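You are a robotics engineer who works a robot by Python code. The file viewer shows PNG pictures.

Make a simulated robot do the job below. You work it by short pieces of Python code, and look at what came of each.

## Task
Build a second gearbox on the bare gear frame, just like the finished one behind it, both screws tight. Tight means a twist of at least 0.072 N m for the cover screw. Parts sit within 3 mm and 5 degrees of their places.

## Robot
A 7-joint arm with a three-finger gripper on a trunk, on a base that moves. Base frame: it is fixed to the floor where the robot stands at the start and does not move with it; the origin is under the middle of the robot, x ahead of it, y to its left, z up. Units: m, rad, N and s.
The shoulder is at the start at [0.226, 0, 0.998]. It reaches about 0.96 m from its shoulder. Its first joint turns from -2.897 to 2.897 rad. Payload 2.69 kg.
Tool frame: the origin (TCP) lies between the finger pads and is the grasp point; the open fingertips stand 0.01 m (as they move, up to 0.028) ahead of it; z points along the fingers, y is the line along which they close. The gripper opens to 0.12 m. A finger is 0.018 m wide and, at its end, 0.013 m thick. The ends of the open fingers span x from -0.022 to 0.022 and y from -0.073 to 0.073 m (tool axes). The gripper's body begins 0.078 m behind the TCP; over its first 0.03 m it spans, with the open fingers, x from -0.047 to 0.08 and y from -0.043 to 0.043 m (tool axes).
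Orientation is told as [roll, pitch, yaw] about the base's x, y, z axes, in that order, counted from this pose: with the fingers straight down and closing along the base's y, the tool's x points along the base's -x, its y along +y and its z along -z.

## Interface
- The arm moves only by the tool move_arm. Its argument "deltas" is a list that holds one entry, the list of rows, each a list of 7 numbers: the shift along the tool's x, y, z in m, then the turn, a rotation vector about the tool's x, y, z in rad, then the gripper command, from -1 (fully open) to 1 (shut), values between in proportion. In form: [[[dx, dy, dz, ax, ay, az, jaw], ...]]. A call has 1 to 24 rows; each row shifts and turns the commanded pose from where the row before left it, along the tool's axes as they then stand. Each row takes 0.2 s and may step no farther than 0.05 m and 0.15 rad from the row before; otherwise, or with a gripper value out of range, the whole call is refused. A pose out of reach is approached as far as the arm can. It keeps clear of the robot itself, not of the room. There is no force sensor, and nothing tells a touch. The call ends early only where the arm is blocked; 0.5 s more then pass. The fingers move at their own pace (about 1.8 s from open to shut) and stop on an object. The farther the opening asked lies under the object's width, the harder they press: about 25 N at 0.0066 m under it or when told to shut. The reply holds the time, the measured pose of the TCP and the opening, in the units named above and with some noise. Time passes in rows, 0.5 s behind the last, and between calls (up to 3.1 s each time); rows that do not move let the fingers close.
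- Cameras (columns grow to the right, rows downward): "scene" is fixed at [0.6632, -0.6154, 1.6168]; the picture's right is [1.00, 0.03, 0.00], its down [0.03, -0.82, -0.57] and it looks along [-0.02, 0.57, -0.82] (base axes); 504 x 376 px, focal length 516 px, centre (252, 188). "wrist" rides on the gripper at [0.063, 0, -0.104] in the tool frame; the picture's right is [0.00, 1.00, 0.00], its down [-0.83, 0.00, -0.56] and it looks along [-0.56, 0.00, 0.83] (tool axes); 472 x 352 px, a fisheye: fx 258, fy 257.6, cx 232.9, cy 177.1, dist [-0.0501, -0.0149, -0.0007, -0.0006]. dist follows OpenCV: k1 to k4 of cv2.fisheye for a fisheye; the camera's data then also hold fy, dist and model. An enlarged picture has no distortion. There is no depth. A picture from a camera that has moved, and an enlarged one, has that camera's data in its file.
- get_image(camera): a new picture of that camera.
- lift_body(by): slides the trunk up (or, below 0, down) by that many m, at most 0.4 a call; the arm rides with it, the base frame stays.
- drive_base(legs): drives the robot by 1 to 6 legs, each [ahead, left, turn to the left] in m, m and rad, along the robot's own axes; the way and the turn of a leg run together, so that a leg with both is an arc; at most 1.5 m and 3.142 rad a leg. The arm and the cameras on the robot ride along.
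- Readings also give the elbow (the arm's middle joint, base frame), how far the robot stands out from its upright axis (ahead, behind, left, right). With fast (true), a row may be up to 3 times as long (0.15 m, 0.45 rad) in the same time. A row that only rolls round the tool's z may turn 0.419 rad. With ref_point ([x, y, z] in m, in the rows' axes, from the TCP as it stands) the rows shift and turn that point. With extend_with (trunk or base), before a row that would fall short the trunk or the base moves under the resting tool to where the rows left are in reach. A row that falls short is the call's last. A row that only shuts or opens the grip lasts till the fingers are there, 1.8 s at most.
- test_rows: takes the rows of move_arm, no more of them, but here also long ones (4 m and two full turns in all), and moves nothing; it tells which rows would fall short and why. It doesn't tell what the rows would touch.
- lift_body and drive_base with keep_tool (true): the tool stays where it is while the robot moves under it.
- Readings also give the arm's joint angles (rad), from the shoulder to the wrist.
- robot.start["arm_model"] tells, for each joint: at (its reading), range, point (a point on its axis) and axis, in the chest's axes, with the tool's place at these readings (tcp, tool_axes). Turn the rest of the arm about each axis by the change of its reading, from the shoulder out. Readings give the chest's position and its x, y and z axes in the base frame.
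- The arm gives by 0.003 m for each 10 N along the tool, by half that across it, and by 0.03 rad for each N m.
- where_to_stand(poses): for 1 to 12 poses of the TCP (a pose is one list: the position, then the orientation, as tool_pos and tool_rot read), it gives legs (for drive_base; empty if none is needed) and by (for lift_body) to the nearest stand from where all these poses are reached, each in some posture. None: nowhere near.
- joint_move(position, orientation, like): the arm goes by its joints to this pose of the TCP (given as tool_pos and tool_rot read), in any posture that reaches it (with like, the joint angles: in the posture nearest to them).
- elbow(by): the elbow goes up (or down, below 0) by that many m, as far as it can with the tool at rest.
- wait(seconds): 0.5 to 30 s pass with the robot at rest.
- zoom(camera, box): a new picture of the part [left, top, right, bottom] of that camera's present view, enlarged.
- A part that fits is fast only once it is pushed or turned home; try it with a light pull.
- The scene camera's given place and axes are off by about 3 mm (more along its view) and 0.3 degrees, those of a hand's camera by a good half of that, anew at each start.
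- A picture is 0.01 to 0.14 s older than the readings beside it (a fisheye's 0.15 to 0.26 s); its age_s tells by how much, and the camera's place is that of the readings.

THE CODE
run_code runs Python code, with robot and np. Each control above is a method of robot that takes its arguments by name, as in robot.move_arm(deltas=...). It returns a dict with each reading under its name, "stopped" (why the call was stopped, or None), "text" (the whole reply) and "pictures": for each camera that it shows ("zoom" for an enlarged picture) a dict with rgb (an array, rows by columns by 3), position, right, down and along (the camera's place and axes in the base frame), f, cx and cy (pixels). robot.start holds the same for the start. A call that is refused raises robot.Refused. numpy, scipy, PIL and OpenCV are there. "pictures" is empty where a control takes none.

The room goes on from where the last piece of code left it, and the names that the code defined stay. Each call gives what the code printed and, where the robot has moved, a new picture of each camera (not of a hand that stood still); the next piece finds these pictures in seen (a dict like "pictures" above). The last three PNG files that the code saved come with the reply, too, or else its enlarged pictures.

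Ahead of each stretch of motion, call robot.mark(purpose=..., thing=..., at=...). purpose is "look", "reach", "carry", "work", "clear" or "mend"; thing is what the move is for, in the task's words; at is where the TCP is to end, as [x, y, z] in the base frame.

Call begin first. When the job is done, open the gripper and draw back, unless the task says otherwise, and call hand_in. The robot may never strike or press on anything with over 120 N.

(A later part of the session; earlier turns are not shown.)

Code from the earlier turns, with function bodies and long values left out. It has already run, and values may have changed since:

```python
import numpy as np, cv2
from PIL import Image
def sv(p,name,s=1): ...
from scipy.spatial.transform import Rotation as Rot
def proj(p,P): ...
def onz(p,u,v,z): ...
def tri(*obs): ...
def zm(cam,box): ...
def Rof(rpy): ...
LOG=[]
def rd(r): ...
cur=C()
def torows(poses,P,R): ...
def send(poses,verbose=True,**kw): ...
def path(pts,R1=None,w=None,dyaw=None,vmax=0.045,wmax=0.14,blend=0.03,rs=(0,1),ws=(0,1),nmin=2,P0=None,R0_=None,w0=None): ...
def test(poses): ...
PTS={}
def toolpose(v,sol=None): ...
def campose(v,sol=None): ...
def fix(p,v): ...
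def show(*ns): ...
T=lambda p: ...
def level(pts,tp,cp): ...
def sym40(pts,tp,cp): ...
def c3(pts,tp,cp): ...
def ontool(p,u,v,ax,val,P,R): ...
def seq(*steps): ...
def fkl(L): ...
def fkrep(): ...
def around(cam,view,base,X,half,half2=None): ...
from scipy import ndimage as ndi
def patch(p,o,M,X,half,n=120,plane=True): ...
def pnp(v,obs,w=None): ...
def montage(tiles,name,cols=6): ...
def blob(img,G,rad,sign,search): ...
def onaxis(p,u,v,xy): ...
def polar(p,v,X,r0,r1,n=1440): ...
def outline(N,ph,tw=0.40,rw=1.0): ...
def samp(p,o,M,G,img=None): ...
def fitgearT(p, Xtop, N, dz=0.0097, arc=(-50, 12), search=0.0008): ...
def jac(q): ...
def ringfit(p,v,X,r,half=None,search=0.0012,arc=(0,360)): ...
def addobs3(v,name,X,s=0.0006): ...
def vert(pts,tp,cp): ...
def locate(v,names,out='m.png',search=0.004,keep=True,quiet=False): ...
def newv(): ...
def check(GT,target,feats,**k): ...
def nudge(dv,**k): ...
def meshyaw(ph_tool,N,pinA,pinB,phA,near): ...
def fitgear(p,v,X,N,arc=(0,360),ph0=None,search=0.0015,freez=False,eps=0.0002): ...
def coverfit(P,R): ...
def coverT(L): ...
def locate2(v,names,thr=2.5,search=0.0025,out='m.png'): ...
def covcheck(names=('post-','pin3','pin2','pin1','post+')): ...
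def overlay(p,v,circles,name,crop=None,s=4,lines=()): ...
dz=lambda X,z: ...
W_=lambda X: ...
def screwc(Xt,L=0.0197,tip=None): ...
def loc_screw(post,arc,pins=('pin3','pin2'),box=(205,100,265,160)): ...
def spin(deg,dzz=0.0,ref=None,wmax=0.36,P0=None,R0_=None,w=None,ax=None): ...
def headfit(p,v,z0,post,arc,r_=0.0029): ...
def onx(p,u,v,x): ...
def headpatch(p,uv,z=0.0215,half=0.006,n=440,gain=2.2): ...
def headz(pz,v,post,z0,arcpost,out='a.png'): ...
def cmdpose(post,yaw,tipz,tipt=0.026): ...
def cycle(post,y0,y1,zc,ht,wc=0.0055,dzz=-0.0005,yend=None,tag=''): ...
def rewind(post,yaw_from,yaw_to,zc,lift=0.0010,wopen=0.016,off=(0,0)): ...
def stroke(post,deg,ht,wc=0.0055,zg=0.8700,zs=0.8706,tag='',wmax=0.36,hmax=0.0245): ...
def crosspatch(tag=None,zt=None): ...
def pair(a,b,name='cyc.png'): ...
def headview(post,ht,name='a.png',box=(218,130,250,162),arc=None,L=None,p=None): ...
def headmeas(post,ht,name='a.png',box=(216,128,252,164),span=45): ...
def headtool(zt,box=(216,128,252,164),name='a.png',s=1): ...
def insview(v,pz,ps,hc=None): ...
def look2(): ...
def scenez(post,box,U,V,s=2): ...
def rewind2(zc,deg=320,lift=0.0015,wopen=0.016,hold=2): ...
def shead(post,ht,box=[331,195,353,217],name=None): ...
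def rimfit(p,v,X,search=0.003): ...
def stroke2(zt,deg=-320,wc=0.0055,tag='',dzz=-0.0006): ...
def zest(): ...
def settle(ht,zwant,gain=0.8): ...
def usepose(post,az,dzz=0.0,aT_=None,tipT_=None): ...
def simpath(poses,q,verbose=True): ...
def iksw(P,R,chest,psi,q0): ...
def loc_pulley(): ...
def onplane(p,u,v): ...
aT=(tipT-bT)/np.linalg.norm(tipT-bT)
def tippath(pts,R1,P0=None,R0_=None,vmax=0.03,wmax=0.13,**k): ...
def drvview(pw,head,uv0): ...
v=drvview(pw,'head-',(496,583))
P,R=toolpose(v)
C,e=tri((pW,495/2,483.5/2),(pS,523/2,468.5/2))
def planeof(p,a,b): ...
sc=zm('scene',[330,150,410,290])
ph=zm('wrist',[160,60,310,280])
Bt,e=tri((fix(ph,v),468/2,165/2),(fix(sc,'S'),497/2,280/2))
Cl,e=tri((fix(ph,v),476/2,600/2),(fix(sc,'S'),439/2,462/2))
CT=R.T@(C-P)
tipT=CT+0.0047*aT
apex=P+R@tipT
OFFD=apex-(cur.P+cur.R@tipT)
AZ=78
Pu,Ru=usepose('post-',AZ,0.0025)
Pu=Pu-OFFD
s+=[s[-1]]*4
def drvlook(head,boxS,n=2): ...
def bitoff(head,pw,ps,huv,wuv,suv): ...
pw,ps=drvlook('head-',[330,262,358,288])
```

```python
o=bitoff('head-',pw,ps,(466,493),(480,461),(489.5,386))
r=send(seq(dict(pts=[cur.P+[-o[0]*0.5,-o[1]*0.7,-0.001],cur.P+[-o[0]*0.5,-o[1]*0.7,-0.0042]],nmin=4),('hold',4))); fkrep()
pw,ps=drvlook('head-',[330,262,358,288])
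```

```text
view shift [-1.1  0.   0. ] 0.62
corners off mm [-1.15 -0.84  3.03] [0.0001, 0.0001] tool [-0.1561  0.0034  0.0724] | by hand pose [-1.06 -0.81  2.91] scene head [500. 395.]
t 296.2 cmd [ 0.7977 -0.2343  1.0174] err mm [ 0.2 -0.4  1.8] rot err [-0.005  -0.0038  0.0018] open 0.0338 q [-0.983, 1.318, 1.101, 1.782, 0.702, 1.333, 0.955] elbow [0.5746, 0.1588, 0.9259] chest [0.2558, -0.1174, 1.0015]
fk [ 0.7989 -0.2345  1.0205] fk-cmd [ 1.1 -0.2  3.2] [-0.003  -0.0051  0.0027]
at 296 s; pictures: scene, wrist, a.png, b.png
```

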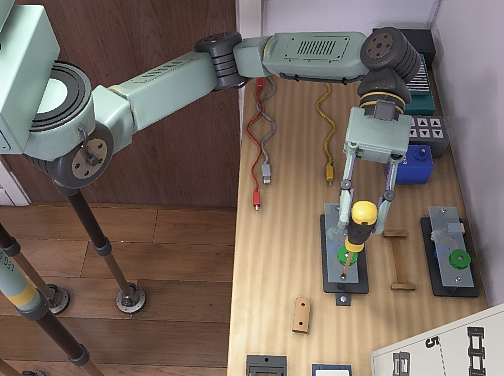

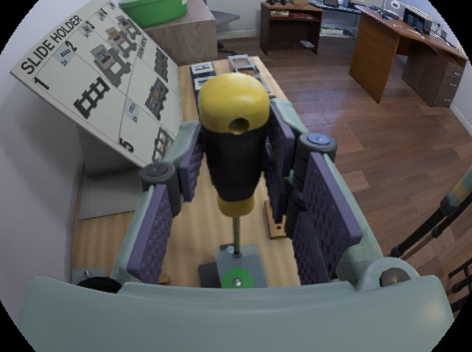

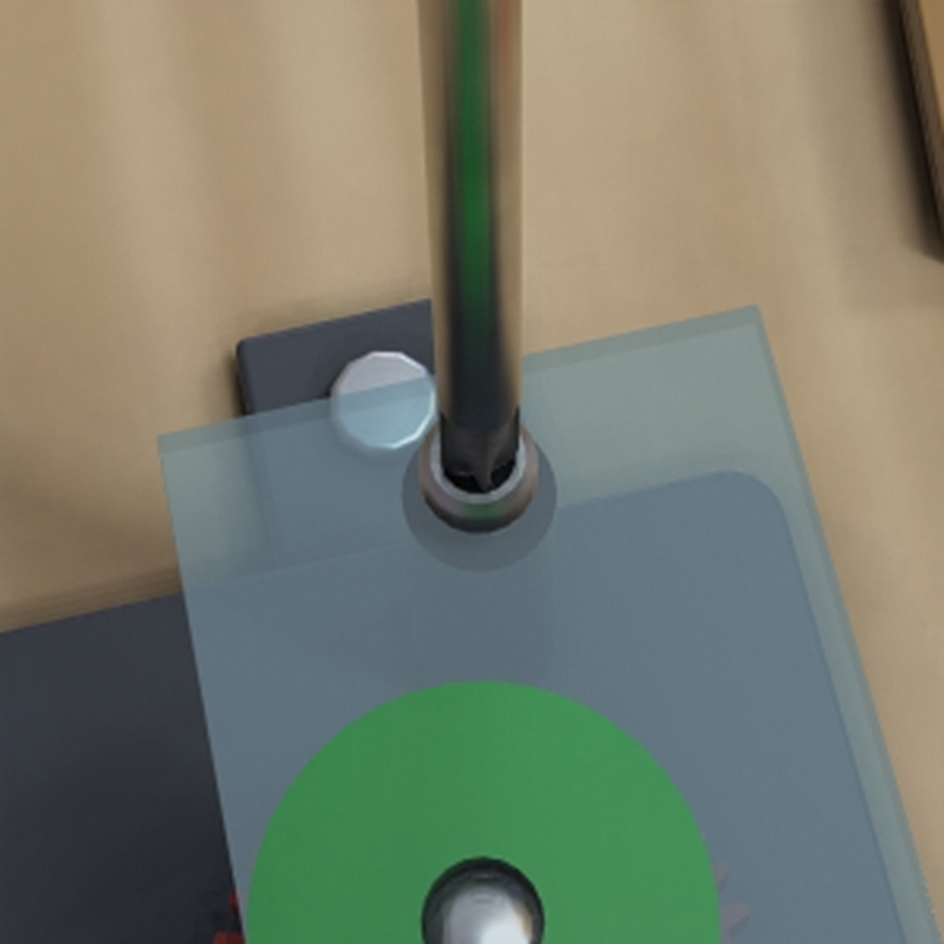

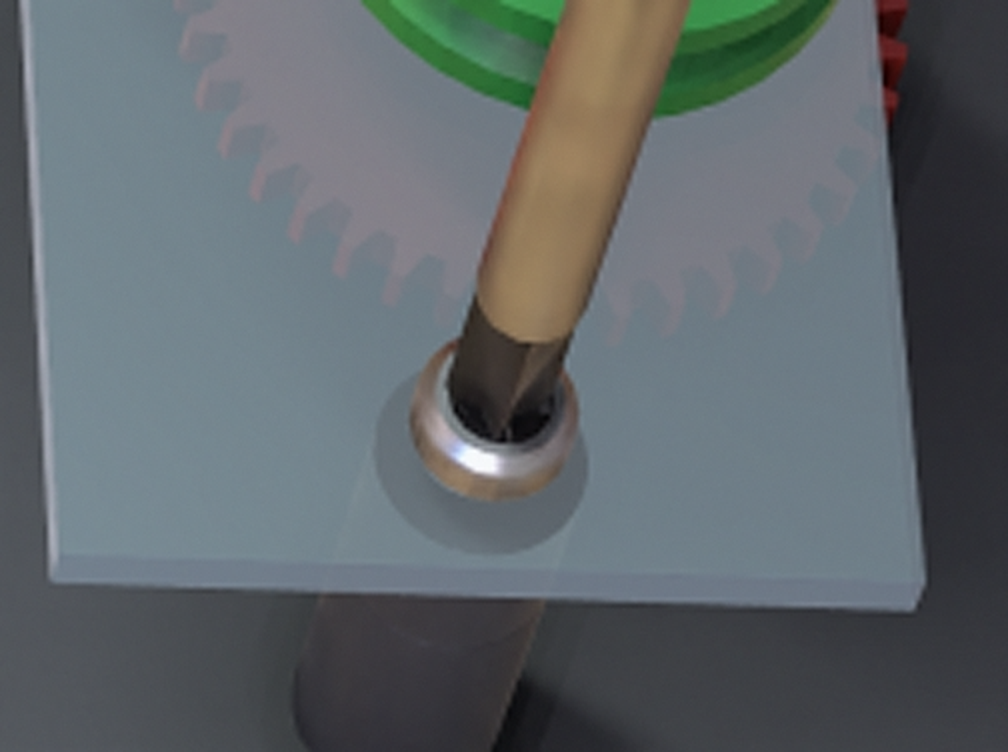

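```python
def handlepic(): return zm('wrist',[195,85,275,165])
H0=handlepic(); W0=pw; S0_=ps
r=send([(cur.P+[0,0,-0.0012],cur.R,cur.w)]*2,verbose=False)
s=spin(-10,0,ref=tipT,wmax=0.04); r=send(s+[s[-1]]*4); fkrep()
def cmp3(H0,W0,S0_,box):
    H1=handlepic(); W1=zm('wrist',[215,232,258,275]); S1=zm('scene',box)
    pair(H0,H1,'a.png')
    def crop(p,b,k): return Image.fromarray(np.clip(p['rgb']*1.5,0,255).astype(np.uint8)).crop(b).resize(((b[2]-b[0])*k,(b[3]-b[1])*k),Image.LANCZOS)
    W=Image.new('RGB',(1000,1000))
    W.paste(crop(W0,(190,180,290,280),5),(0,0)); W.paste(crop(W1,(190,180,290,280),5),(500,0))
    W.paste(crop(S0_,(188,140,313,265),4),(0,500)); W.paste(crop(S1,(188,140,313,265),4),(500,500)); W.save('b.png'); return H1,W1,S1
H1,W1,S1=cmp3(H0,W0,S0_,[330,262,358,288])
```

```text
t 298.8 cmd [ 0.8009 -0.2352  1.0162] err mm [-0.1 -1.3  2.5] rot err [-0.0015 -0.0015  0.0048] open 0.0338 q [-0.876, 1.335, 1.087, 1.635, 0.637, 1.501, 1.056] elbow [0.6058, 0.1344, 0.9287] chest [0.2556, -0.1174, 1.0015]
fk [ 0.8019 -0.2362  1.0201] fk-cmd [ 1. -1.  4.] [-0.0035 -0.0015  0.0054]
at 299 s; pictures: scene, wrist, a.png, b.png
```

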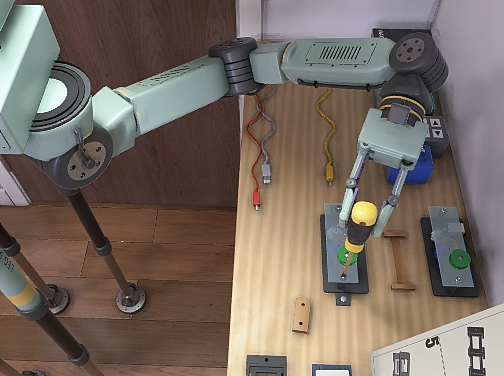

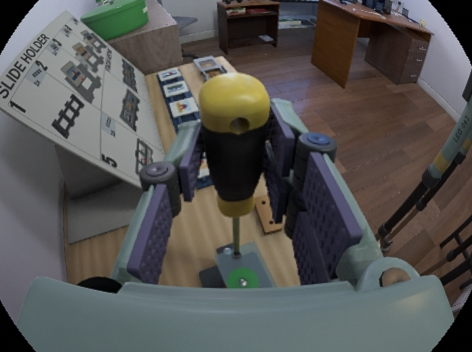

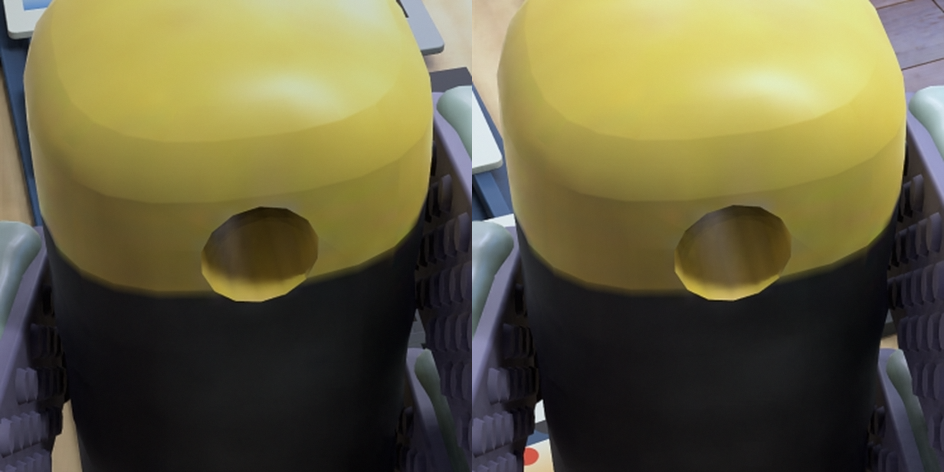

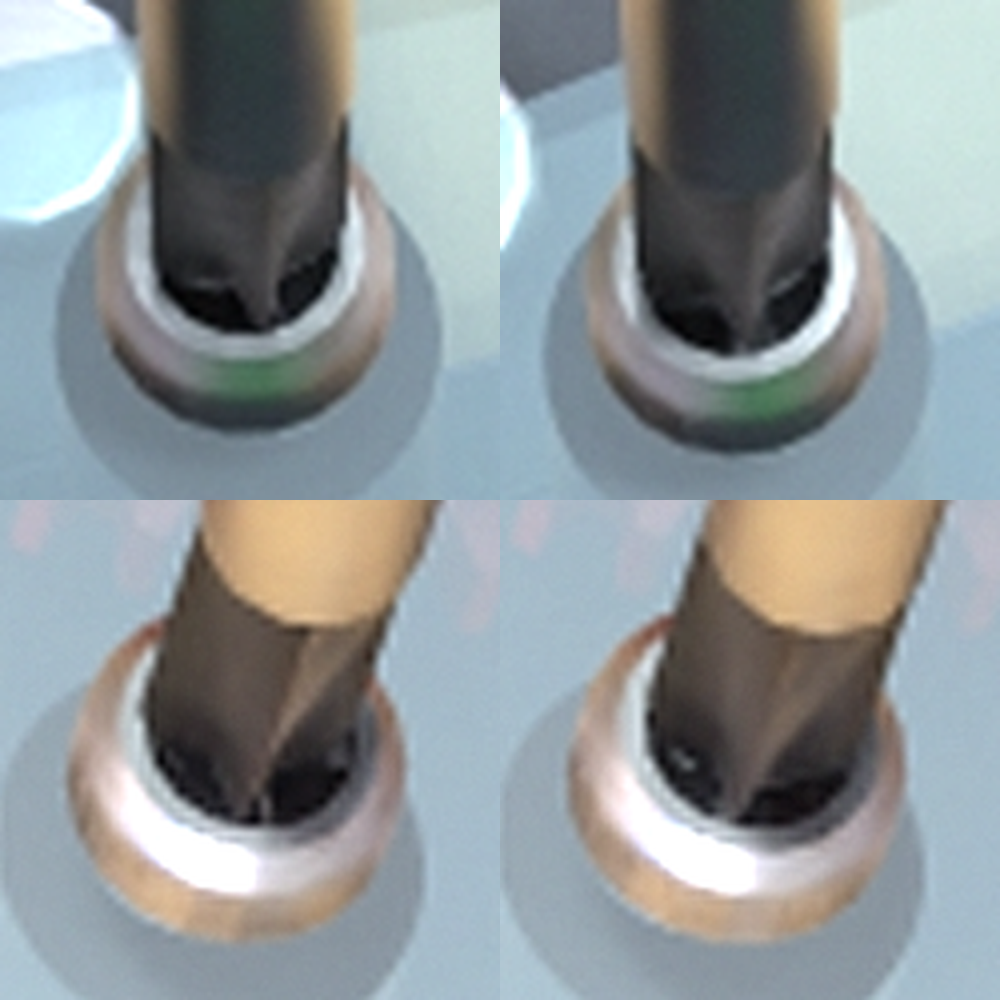

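```python
sc=zm('scene',[380,0,504,320]); pS=fix(sc,'S'); sv(sc,'a.png',2.5)
S00=fix(robot.get_image(camera='scene')['pictures']['scene'],'S')
print('wall foot',onz(S00,466,230,0.8004),onz(S00,484,300,0.8004),onz(S00,449,165,0.8004))
for az in (68,60,55,50,45,40): 
    P,R=usepose('post-',az); print(az,(P-0.2354*R[:,2]).round(3))
def facets(p,head):
    a,col=polar(p,'S',dz(PTS[head],0.0032),0.00453,0.00456,1440); return a,col
big=[zm('scene',[338,268,350,280])]
sv(big[0],'b.png',1.5)
```

```text
wall foot [ 1.0296 -0.1345  0.8004] [ 1.0328 -0.2684  0.8004] [1.0256 0.0128 0.8004]
68 [ 0.885 -0.029  1.099]
60 [ 0.915 -0.044  1.099]
55 [ 0.933 -0.055  1.099]
50 [ 0.95  -0.068  1.099]
45 [ 0.965 -0.082  1.099]
40 [ 0.98  -0.098  1.099]
at 299 s; pictures: a.png, b.png
```

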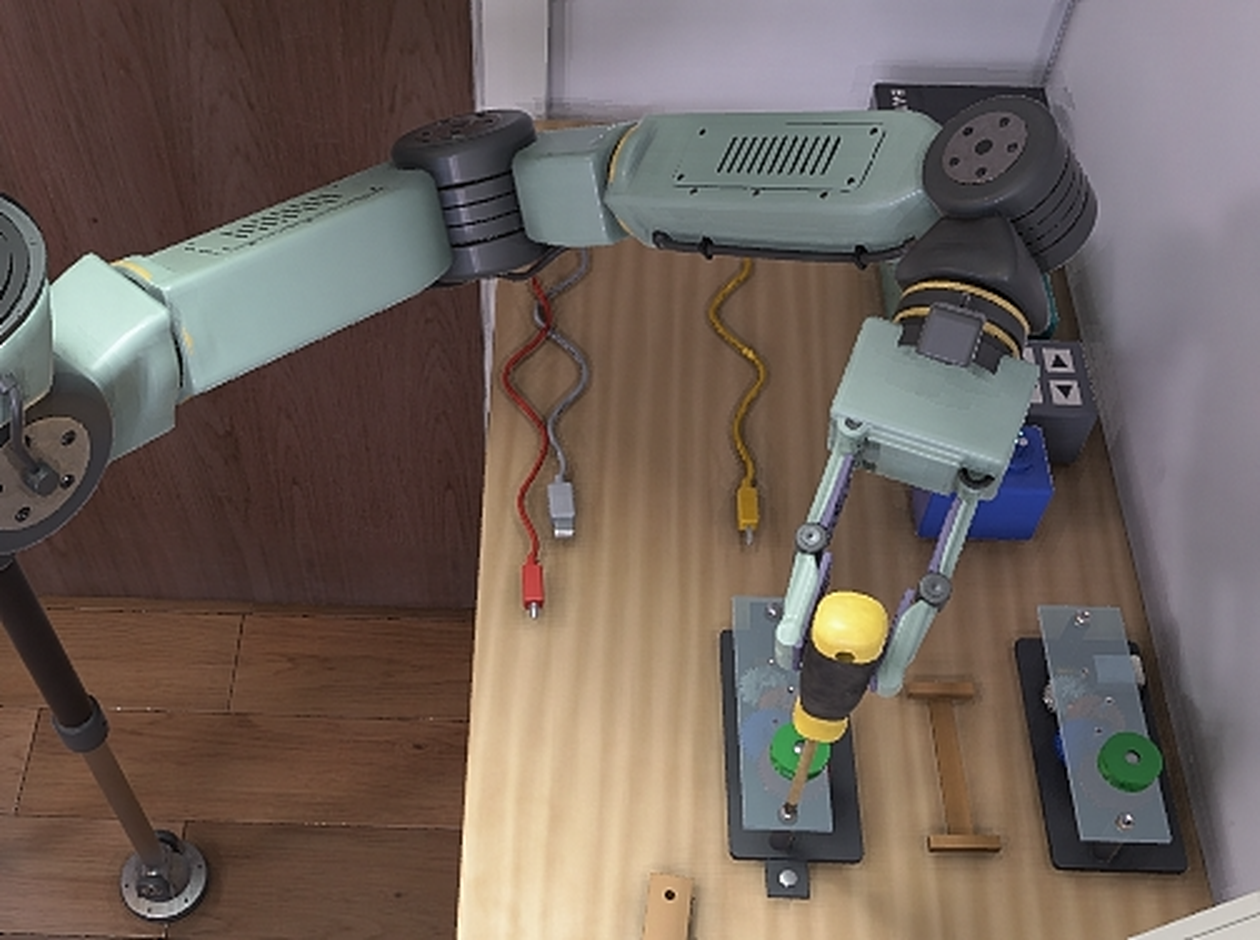

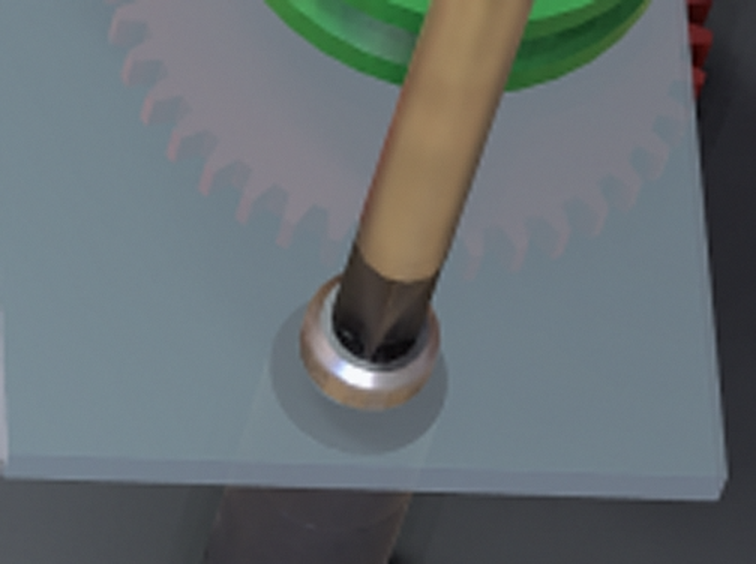

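```python
def band(p,head):
    o,M=campose('S'); a=np.radians(np.linspace(170,350,900)); zz=np.linspace(0.0005,-0.0042,120)
    rr=np.interp(-zz,[-0.0005,0,0.0017,0.0042],[0.003,0.0035,0.00455,0.00455]); zz=np.minimum(zz,0)
    G=PTS[head]+np.stack([rr[:,None]*np.cos(a),rr[:,None]*np.sin(a),zz[:,None]+0*a],-1); im=samp(p,o,M,G)
    g=im.mean(2); hp=g-ndi.gaussian_filter1d(g,25,axis=1); return np.vstack([np.clip(im,0,255),np.repeat(np.clip(128+hp*10,0,255)[...,None],3,2)]).astype(np.uint8)
Image.fromarray(np.vstack([band(S0_,'head-'),band(S1,'head-'),band(big[0],'head-')])).save('a.png')
```

```text
at 299 s; pictures: a.png
```

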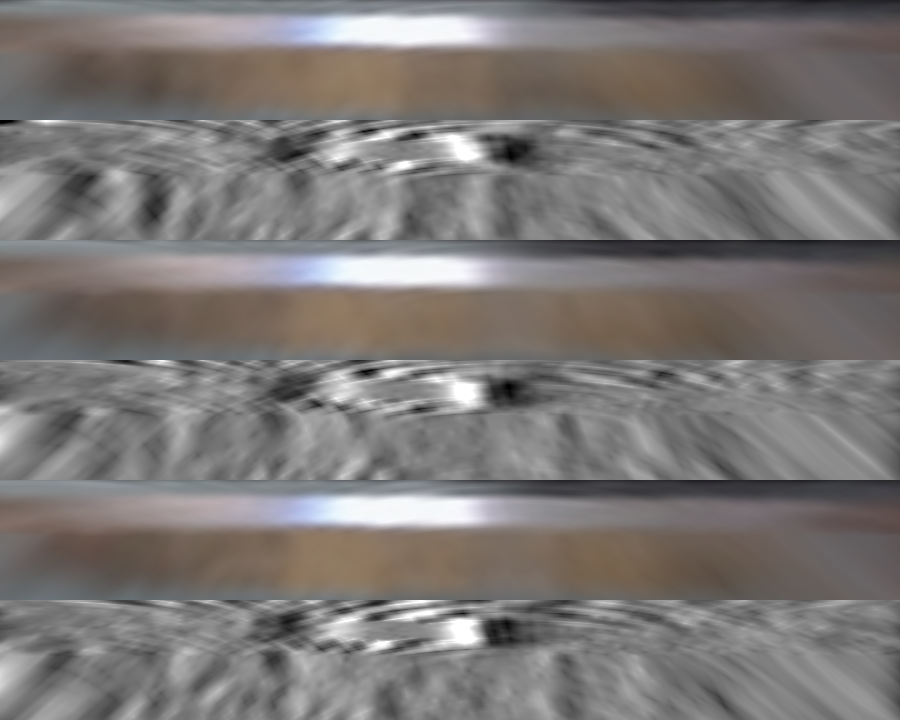

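```python
s=spin(-8,0,ref=tipT,wmax=0.035); r=send(s+[s[-1]]*4); fkrep()
H2,W2,S2=cmp3(H1,W1,S1,[330,262,358,288])
big.append(zm('scene',[338,268,350,280]))
Image.fromarray(np.vstack([band(S0_,'head-'),band(big[0],'head-'),band(big[1],'head-')])).save('c.png')
```

```text
t 300.9 cmd [ 0.8033 -0.2363  1.0162] err mm [-0.  -0.6  1.8] rot err [0.0013 0.0014 0.0011] open 0.0338 q [-0.785, 1.358, 1.08, 1.51, 0.593, 1.642, 1.129] elbow [0.6273, 0.1138, 0.9396] chest [0.2558, -0.1174, 1.0015]
fk [ 0.805  -0.2374  1.0201] fk-cmd [ 1.6 -1.1  4. ] [-0.0016  0.002   0.0029]
at 301 s; pictures: scene, wrist, a.png, b.png, c.png
```

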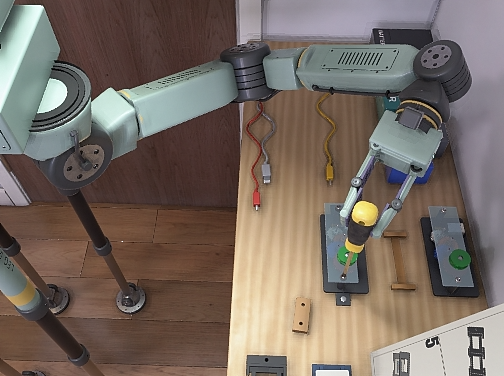

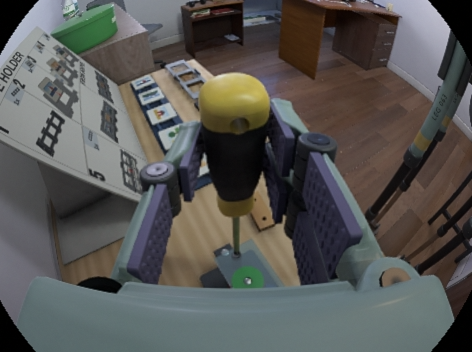

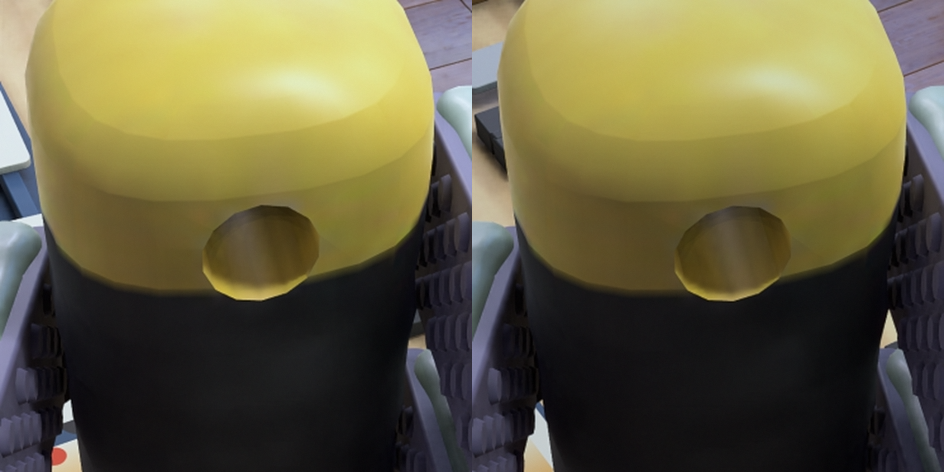

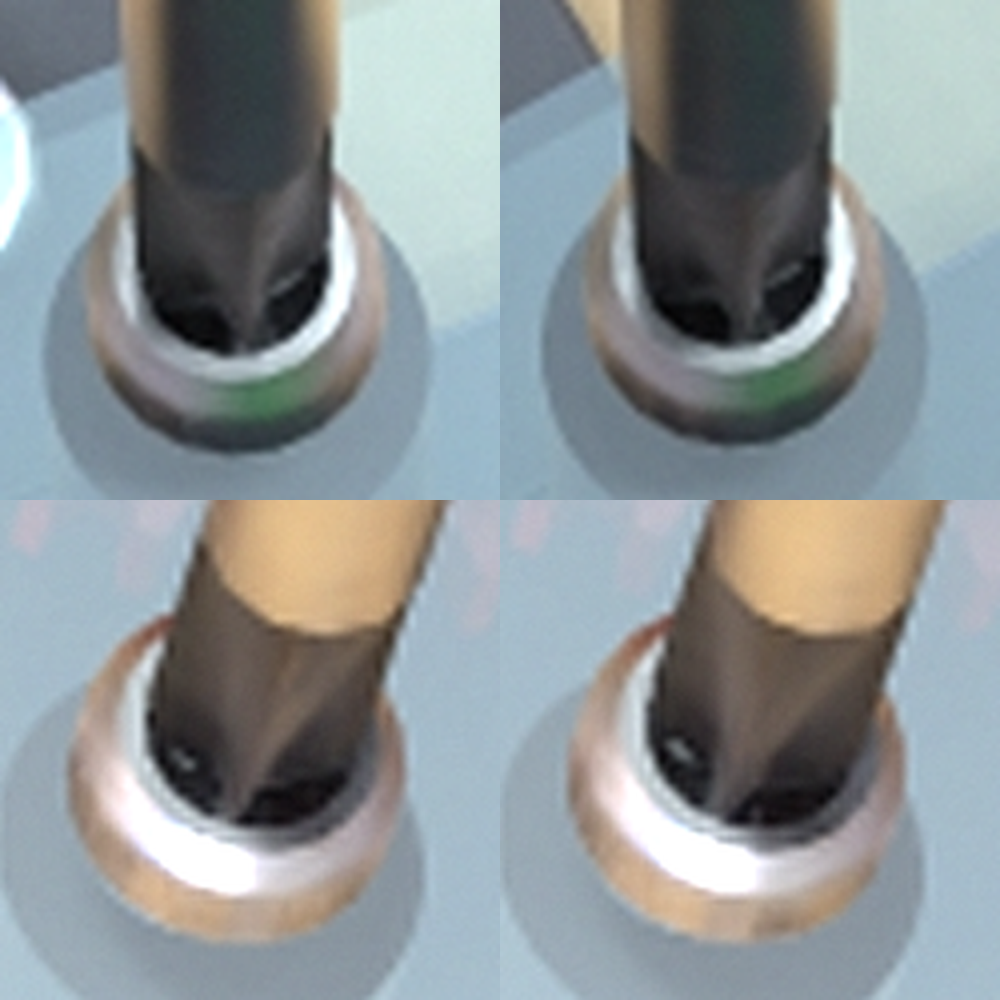

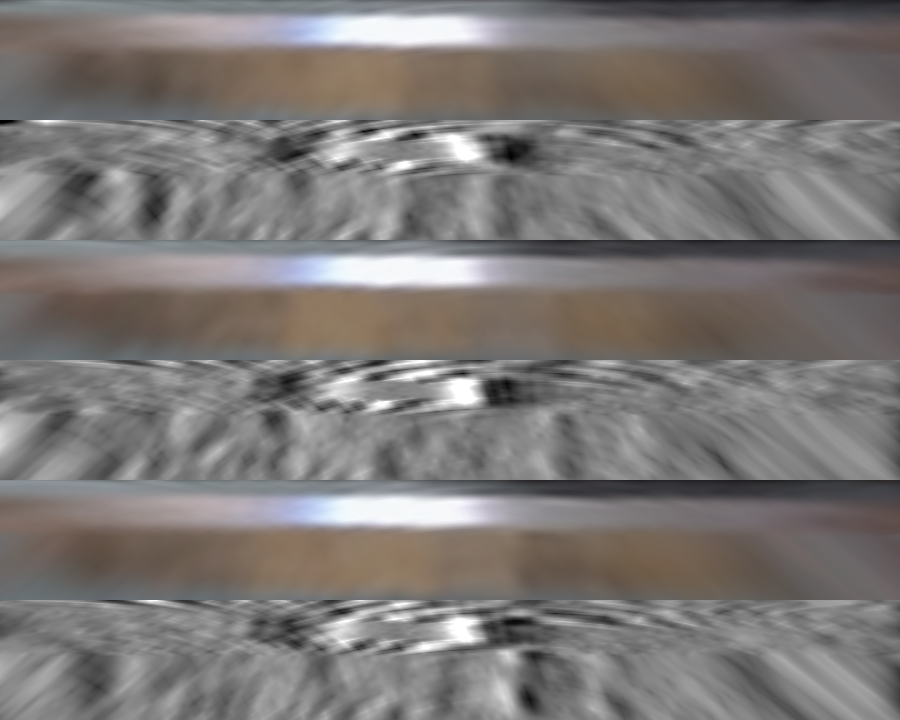

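```python
for back in (0.0,0.10,0.13,0.18):
    for post in ('post-','post+'):
        azs=[100,115,130,145,160,175,185,175,160,145,130,115,100,90,80,70,60]
        route=[(usepose(post,az,0.0)[0]+[back,0,0],usepose(post,az)[1],0.022) for az in azs]
        t=robot.test_rows(deltas=[torows(route,cur.P,cur.R)])['text']
        import re
        m=re.search(r'row ([\d, ]+) \(',t); bad=[azs[int(x)-1] for x in m.group(1).split(',')] if m else []
        print(back,post,'short at az',bad,t[t.find('('):][:90] if bad else '')
```

```text
0.0 post- short at az [145, 160, 175, 185, 175, 160, 145] (row 4: joint 4 at its end (1 is at the shoulder); short by 0.002 m and 0.087 rad; another
0.0 post+ short at az [160, 175, 185, 175, 160, 145] (row 5: joint 4 at its end (1 is at the shoulder); short by 0.004 m and 0.157 rad; another
0.1 post- short at az [] 
0.1 post+ short at az [] 
0.13 post- short at az [] 
0.13 post+ short at az [60] (row 17: joint 6 at its end (1 is at the shoulder); short by 0.003 m and 0.105 rad; no cle
0.18 post- short at az [60] (row 17: joint 6 at its end (1 is at the shoulder); short by 0.005 m and 0.122 rad; no cle
0.18 post+ short at az [70, 60] (row 16: joint 6 at its end (1 is at the shoulder); short by 0.002 m and 0.105 rad; no cle
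at 301 s; pictures: scene, wrist
```

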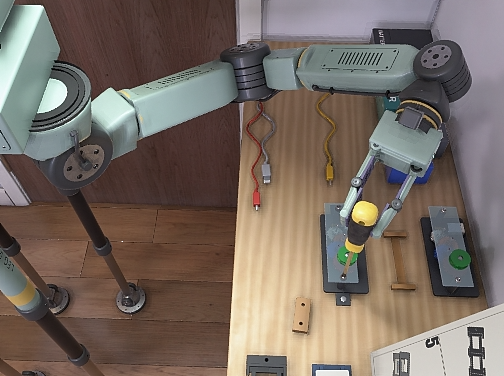

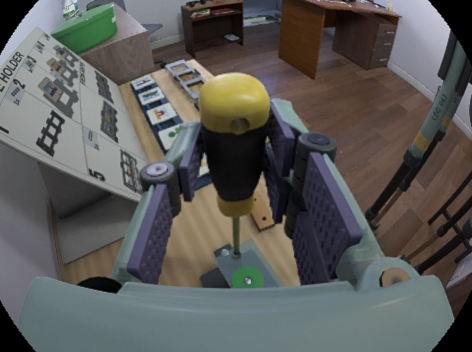

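```python
robot.mark(purpose='work',thing='cover screw 1',at=usepose('post-',156,-0.004)[0].tolist())
P1=cur.P+[0,0,0.012]
s=path([P1],nmin=2,vmax=0.007); s+=spin(50,0.010,ref=tipT,wmax=0.13,P0=P1,R0_=cur.R)
r=send(s); print('apex',np.array(r['tool_pos'])+Rof(r['tool_rot'])@tipT)
r=robot.drive_base(legs=[[-0.10,0,0]],keep_tool=True); print(r['text'])
P,R=rd(r); print('moved',((P-cur.P)*1e3).round(1),Rot.from_matrix(R@cur.R.T).as_rotvec().round(4)); LOG[-1]['cmdP']=cur.P.copy(); LOG[-1]['cmdR']=cur.R.copy(); fkrep()
sv(zm('scene',[330,262,358,288]),'b.png',2)
```

```text
t 303.5 cmd [ 0.7872 -0.2353  1.0382] err mm [-2.4 -2.5 -0.7] rot err [ 0.0011  0.0009 -0.0028] open 0.0338 q [-1.292, 1.484, 1.171, 2.215, 0.988, 0.749, 0.424] elbow [0.4824, 0.2184, 0.9765] chest [0.2541, -0.1177, 0.9953]
apex [ 0.7916 -0.2554  0.8616]
t: 306.4
tool_pos: [0.7833, -0.2366, 1.0375]
tool_rot: [-0.067, 1.243, 1.853]
opening: 0.0338
joint angles: [-1.082, 1.48, 1.19, 1.894, 0.979, 0.826, 0.565]
elbow: [0.4462, 0.1862, 0.9759]
trunk travel left (down, up): [-0.572, 0.041]
robot x, y, heading: [0.0237, -0.1197, 0.007]
stands out: [0.794, 0.306, 0.378, 0.306]
chest position: [0.1526, -0.1183, 0.9937]
chest axes: [[1.0, 0.0056, -0.0001], [-0.0056, 1.0, 0.0], [0.0001, 0.0, 1.0]]
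moved [-3.9 -1.3 -0.7] [0.0036 0.0029 0.0044]
fk [ 0.7836 -0.2367  1.0365] fk-cmd [-3.6 -1.4 -1.6] [0.0018 0.0033 0.0037]
at 306 s; pictures: scene, wrist, b.png
```

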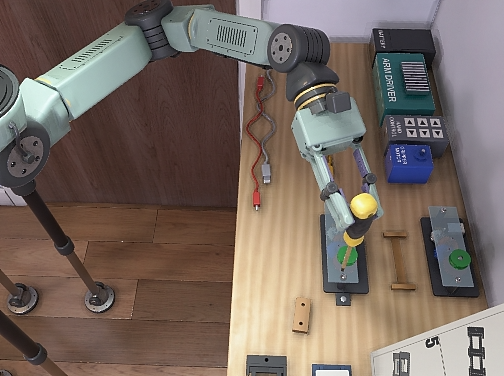

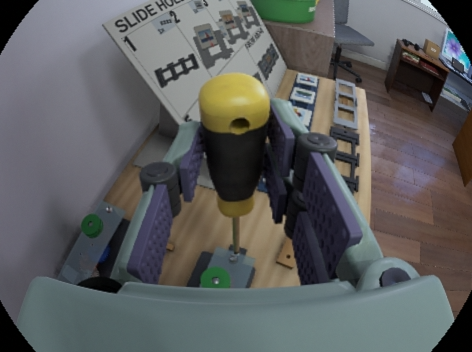

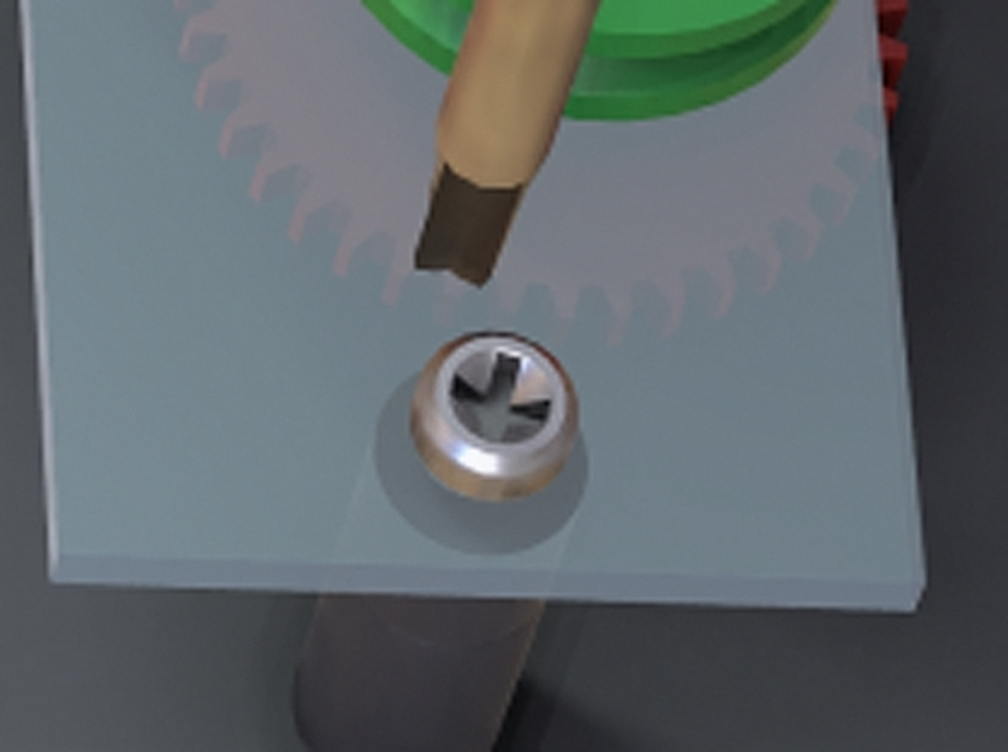

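```python
Pf,Rf=fkl(LOG[-1]); cur.P=(np.array(LOG[-1]['tool_pos'])+Pf)/2; cur.R=Rf.copy()
AZ=156; Pu,Ru=usepose('post-',AZ,0.0025)
s=tippath([Pu+Ru@tipT+[0,0,0.006],Pu+Ru@tipT],Ru,vmax=0.008,rs=(0,0.7),blend=0.004); s+=[s[-1]]*4
test(s); r=send(s); fkrep()
pw,ps=drvlook('head-',[330,262,358,288])
```

```text
15 every row is in reach
t 309.5 cmd [ 0.7767 -0.2469  1.0264] err mm [-0.9  0.6  0.8] rot err [-0.0045  0.0016  0.    ] open 0.0338 q [-1.105, 1.803, 1.309, 2.356, 2.368, 0.909, -1.265] elbow [0.4359, 0.1805, 1.0834] chest [0.1517, -0.117, 0.9925]
fk [ 0.7762 -0.2456  1.0274] fk-cmd [-0.5  1.3  0.9] [-0.0028  0.0005  0.0002]
at 310 s; pictures: scene, wrist, a.png, b.png
```

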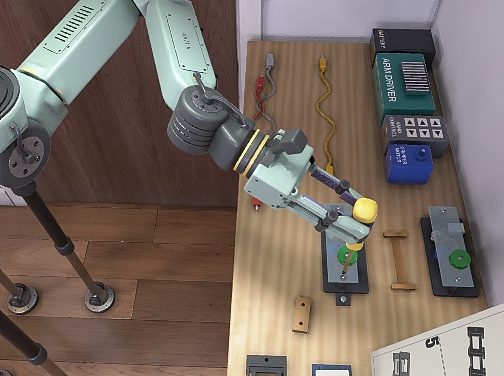

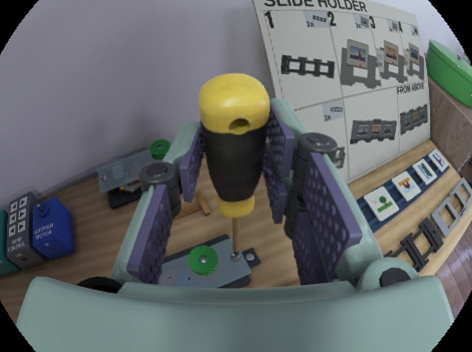

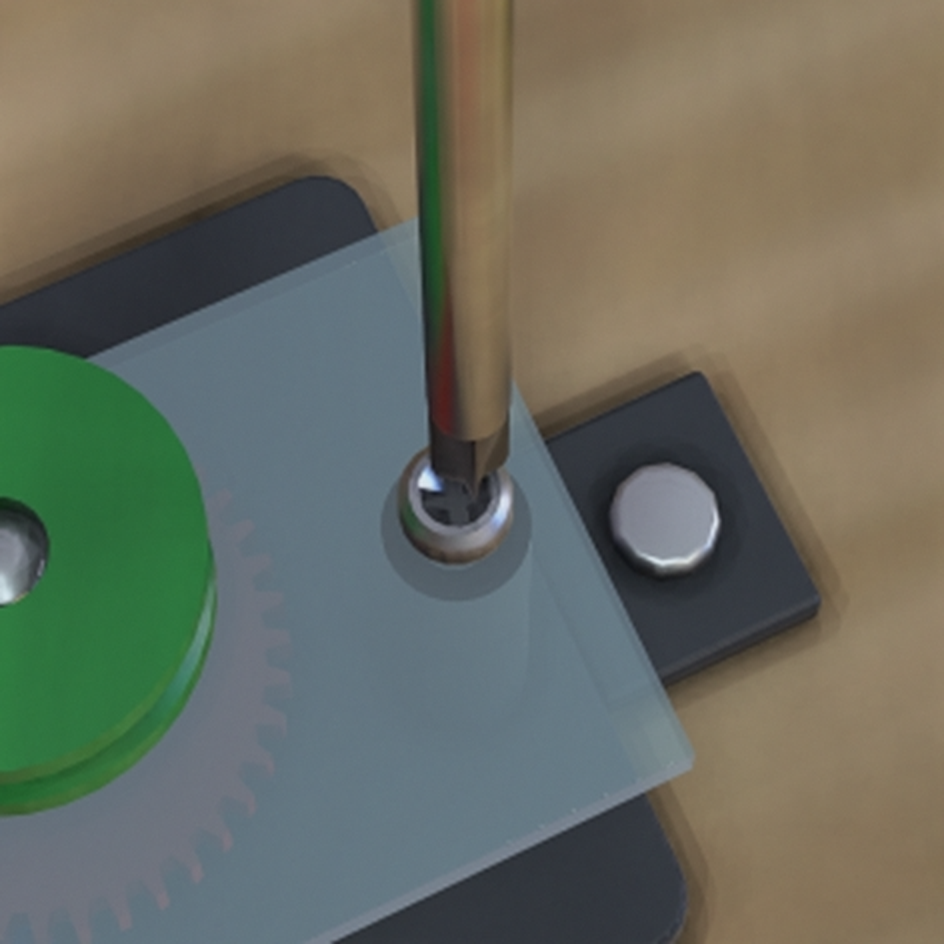

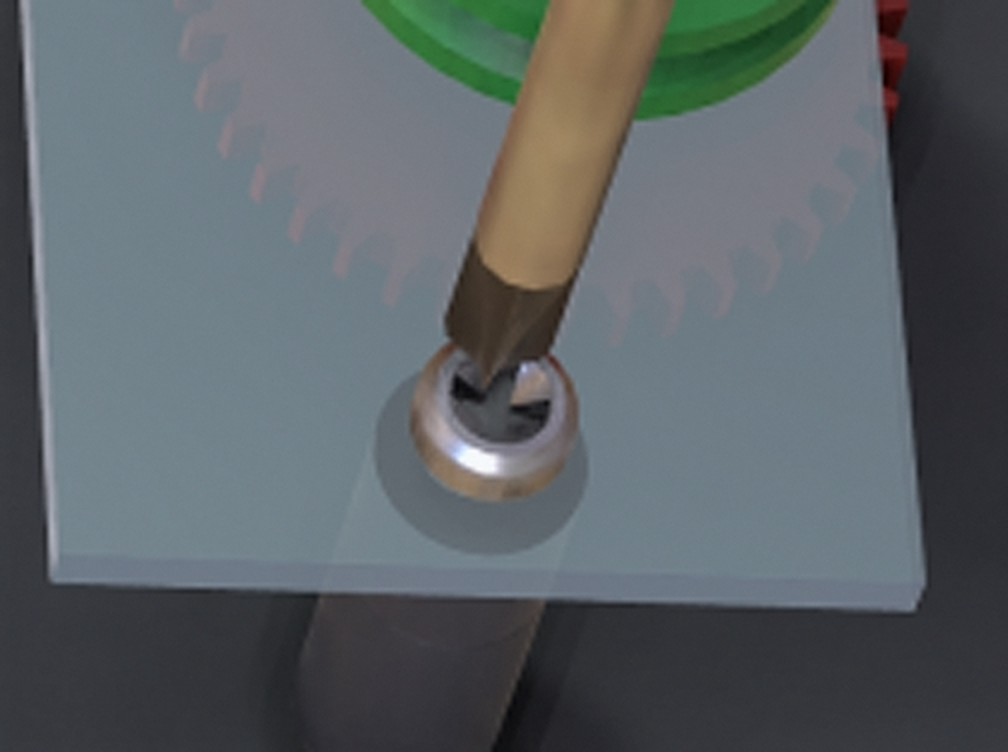

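```python
o=bitoff('head-',pw,ps,(455,491),(469,464),(497.5,338))
dxy=-o[:2]*0.7
r=send(seq(dict(pts=[cur.P+[*dxy,-0.002],cur.P+[*dxy,-o[2]-0.0005]],nmin=5),('hold',4))); fkrep()
pw,ps=drvlook('head-',[330,262,358,288])
```

```text
view shift [-0.6 -1.8  0. ] 0.7
corners off mm [-1.42 -0.6   8.63] [0.0, 0.0] tool [-0.1558  0.0026  0.0719] | by hand pose [-1.39 -1.35  8.03] scene head [500. 395.]
t 311.4 cmd [ 0.7777 -0.2465  1.0173] err mm [0.5 0.6 2.6] rot err [-0.0031  0.0008 -0.0002] open 0.0338 q [-1.1, 1.782, 1.33, 2.361, 2.4, 0.913, -1.269] elbow [0.4398, 0.1805, 1.0779] chest [0.1516, -0.117, 0.9926]
fk [ 0.7774 -0.2453  1.0186] fk-cmd [-0.2  1.1  1.3] [-0.0036 -0.0002  0.0005]
at 312 s; pictures: scene, wrist, a.png, b.png
```

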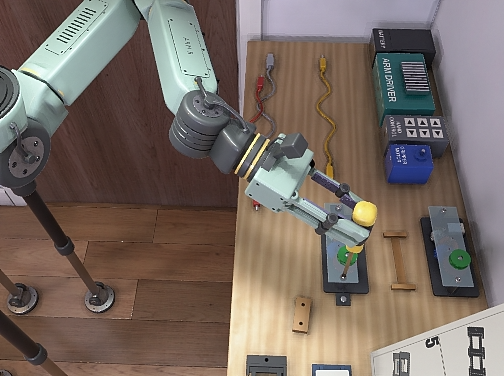

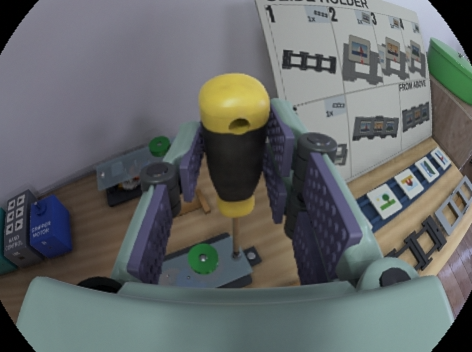

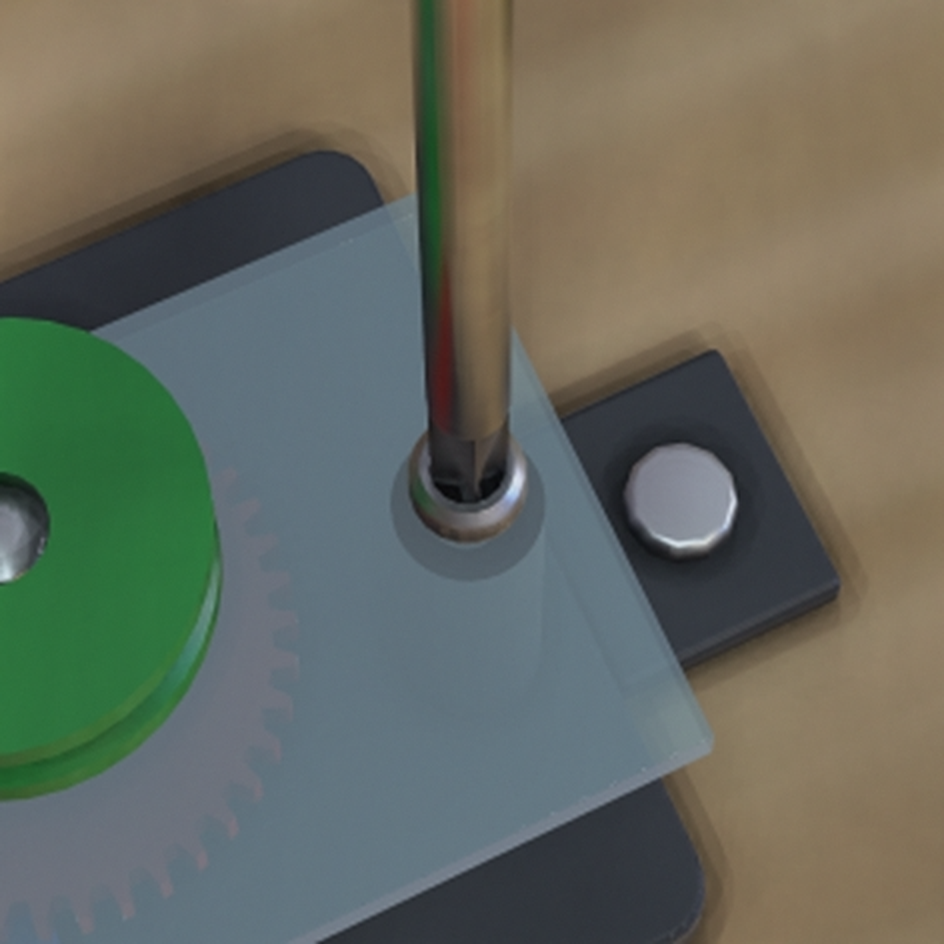

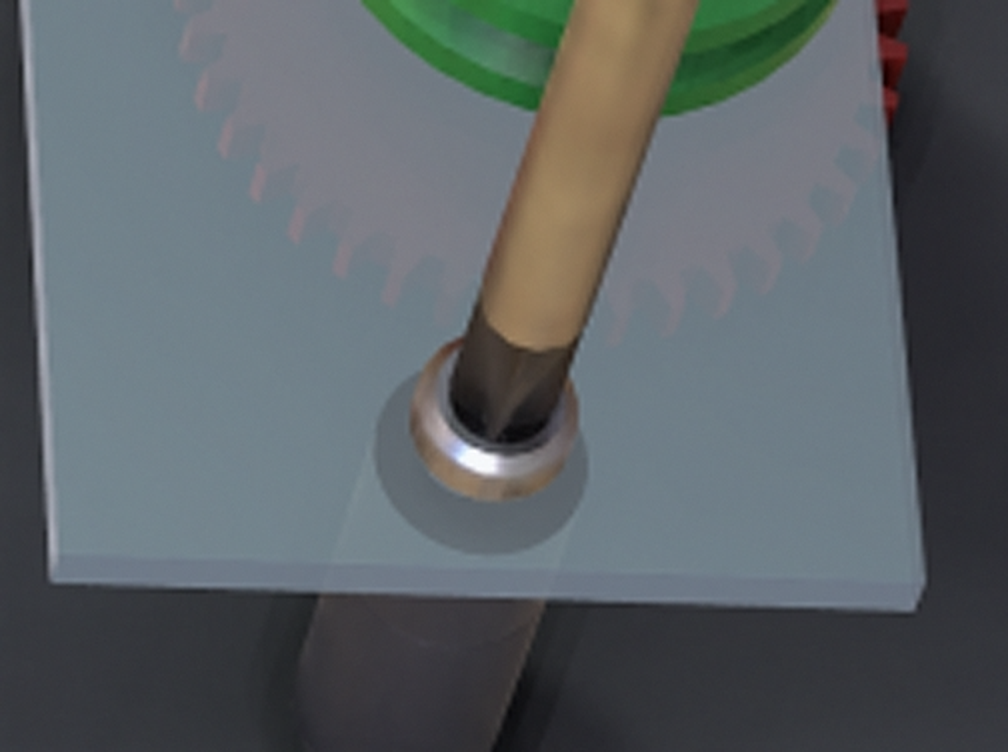

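```python
CT=np.array([-0.1558,0.0026,0.0719]); tipT=CT+0.0047*aT
Hh,Ww,Ss=handlepic(),pw,ps; bands=[band(zm('scene',[338,268,350,280]),'head-')]
r=send([(cur.P+[0,0,-0.0018],cur.R,cur.w)]*2,verbose=False)
def turn(deg,head='head-',box=[330,262,358,288],bbox=[338,268,350,280],wmax=0.07,dzz=0):
    global Hh,Ww,Ss
    s=spin(deg,dzz,ref=tipT,wmax=wmax); r=send(s+[s[-1]]*3); fkrep()
    Hh,Ww,Ss=cmp3(Hh,Ww,Ss,box); bands.append(band(zm('scene',bbox),head)); Image.fromarray(np.vstack([b[:120] for b in bands[-6:]])).save('c.png'); return r
r=turn(-30)
```

```text
t 315.1 cmd [ 0.7833 -0.2385  1.0155] err mm [-1.6  0.7  2.4] rot err [-0.0073  0.0009  0.0026] open 0.0338 q [-1.218, 1.707, 1.381, 2.115, 1.292, 0.408, 0.084] elbow [0.4067, 0.2037, 1.0518] chest [0.1504, -0.118, 0.9952]
fk [ 0.7816 -0.2377  1.0173] fk-cmd [-1.7  0.8  1.7] [-0.0081  0.0018  0.0042]
at 315 s; pictures: scene, wrist, a.png, b.png, c.png
```

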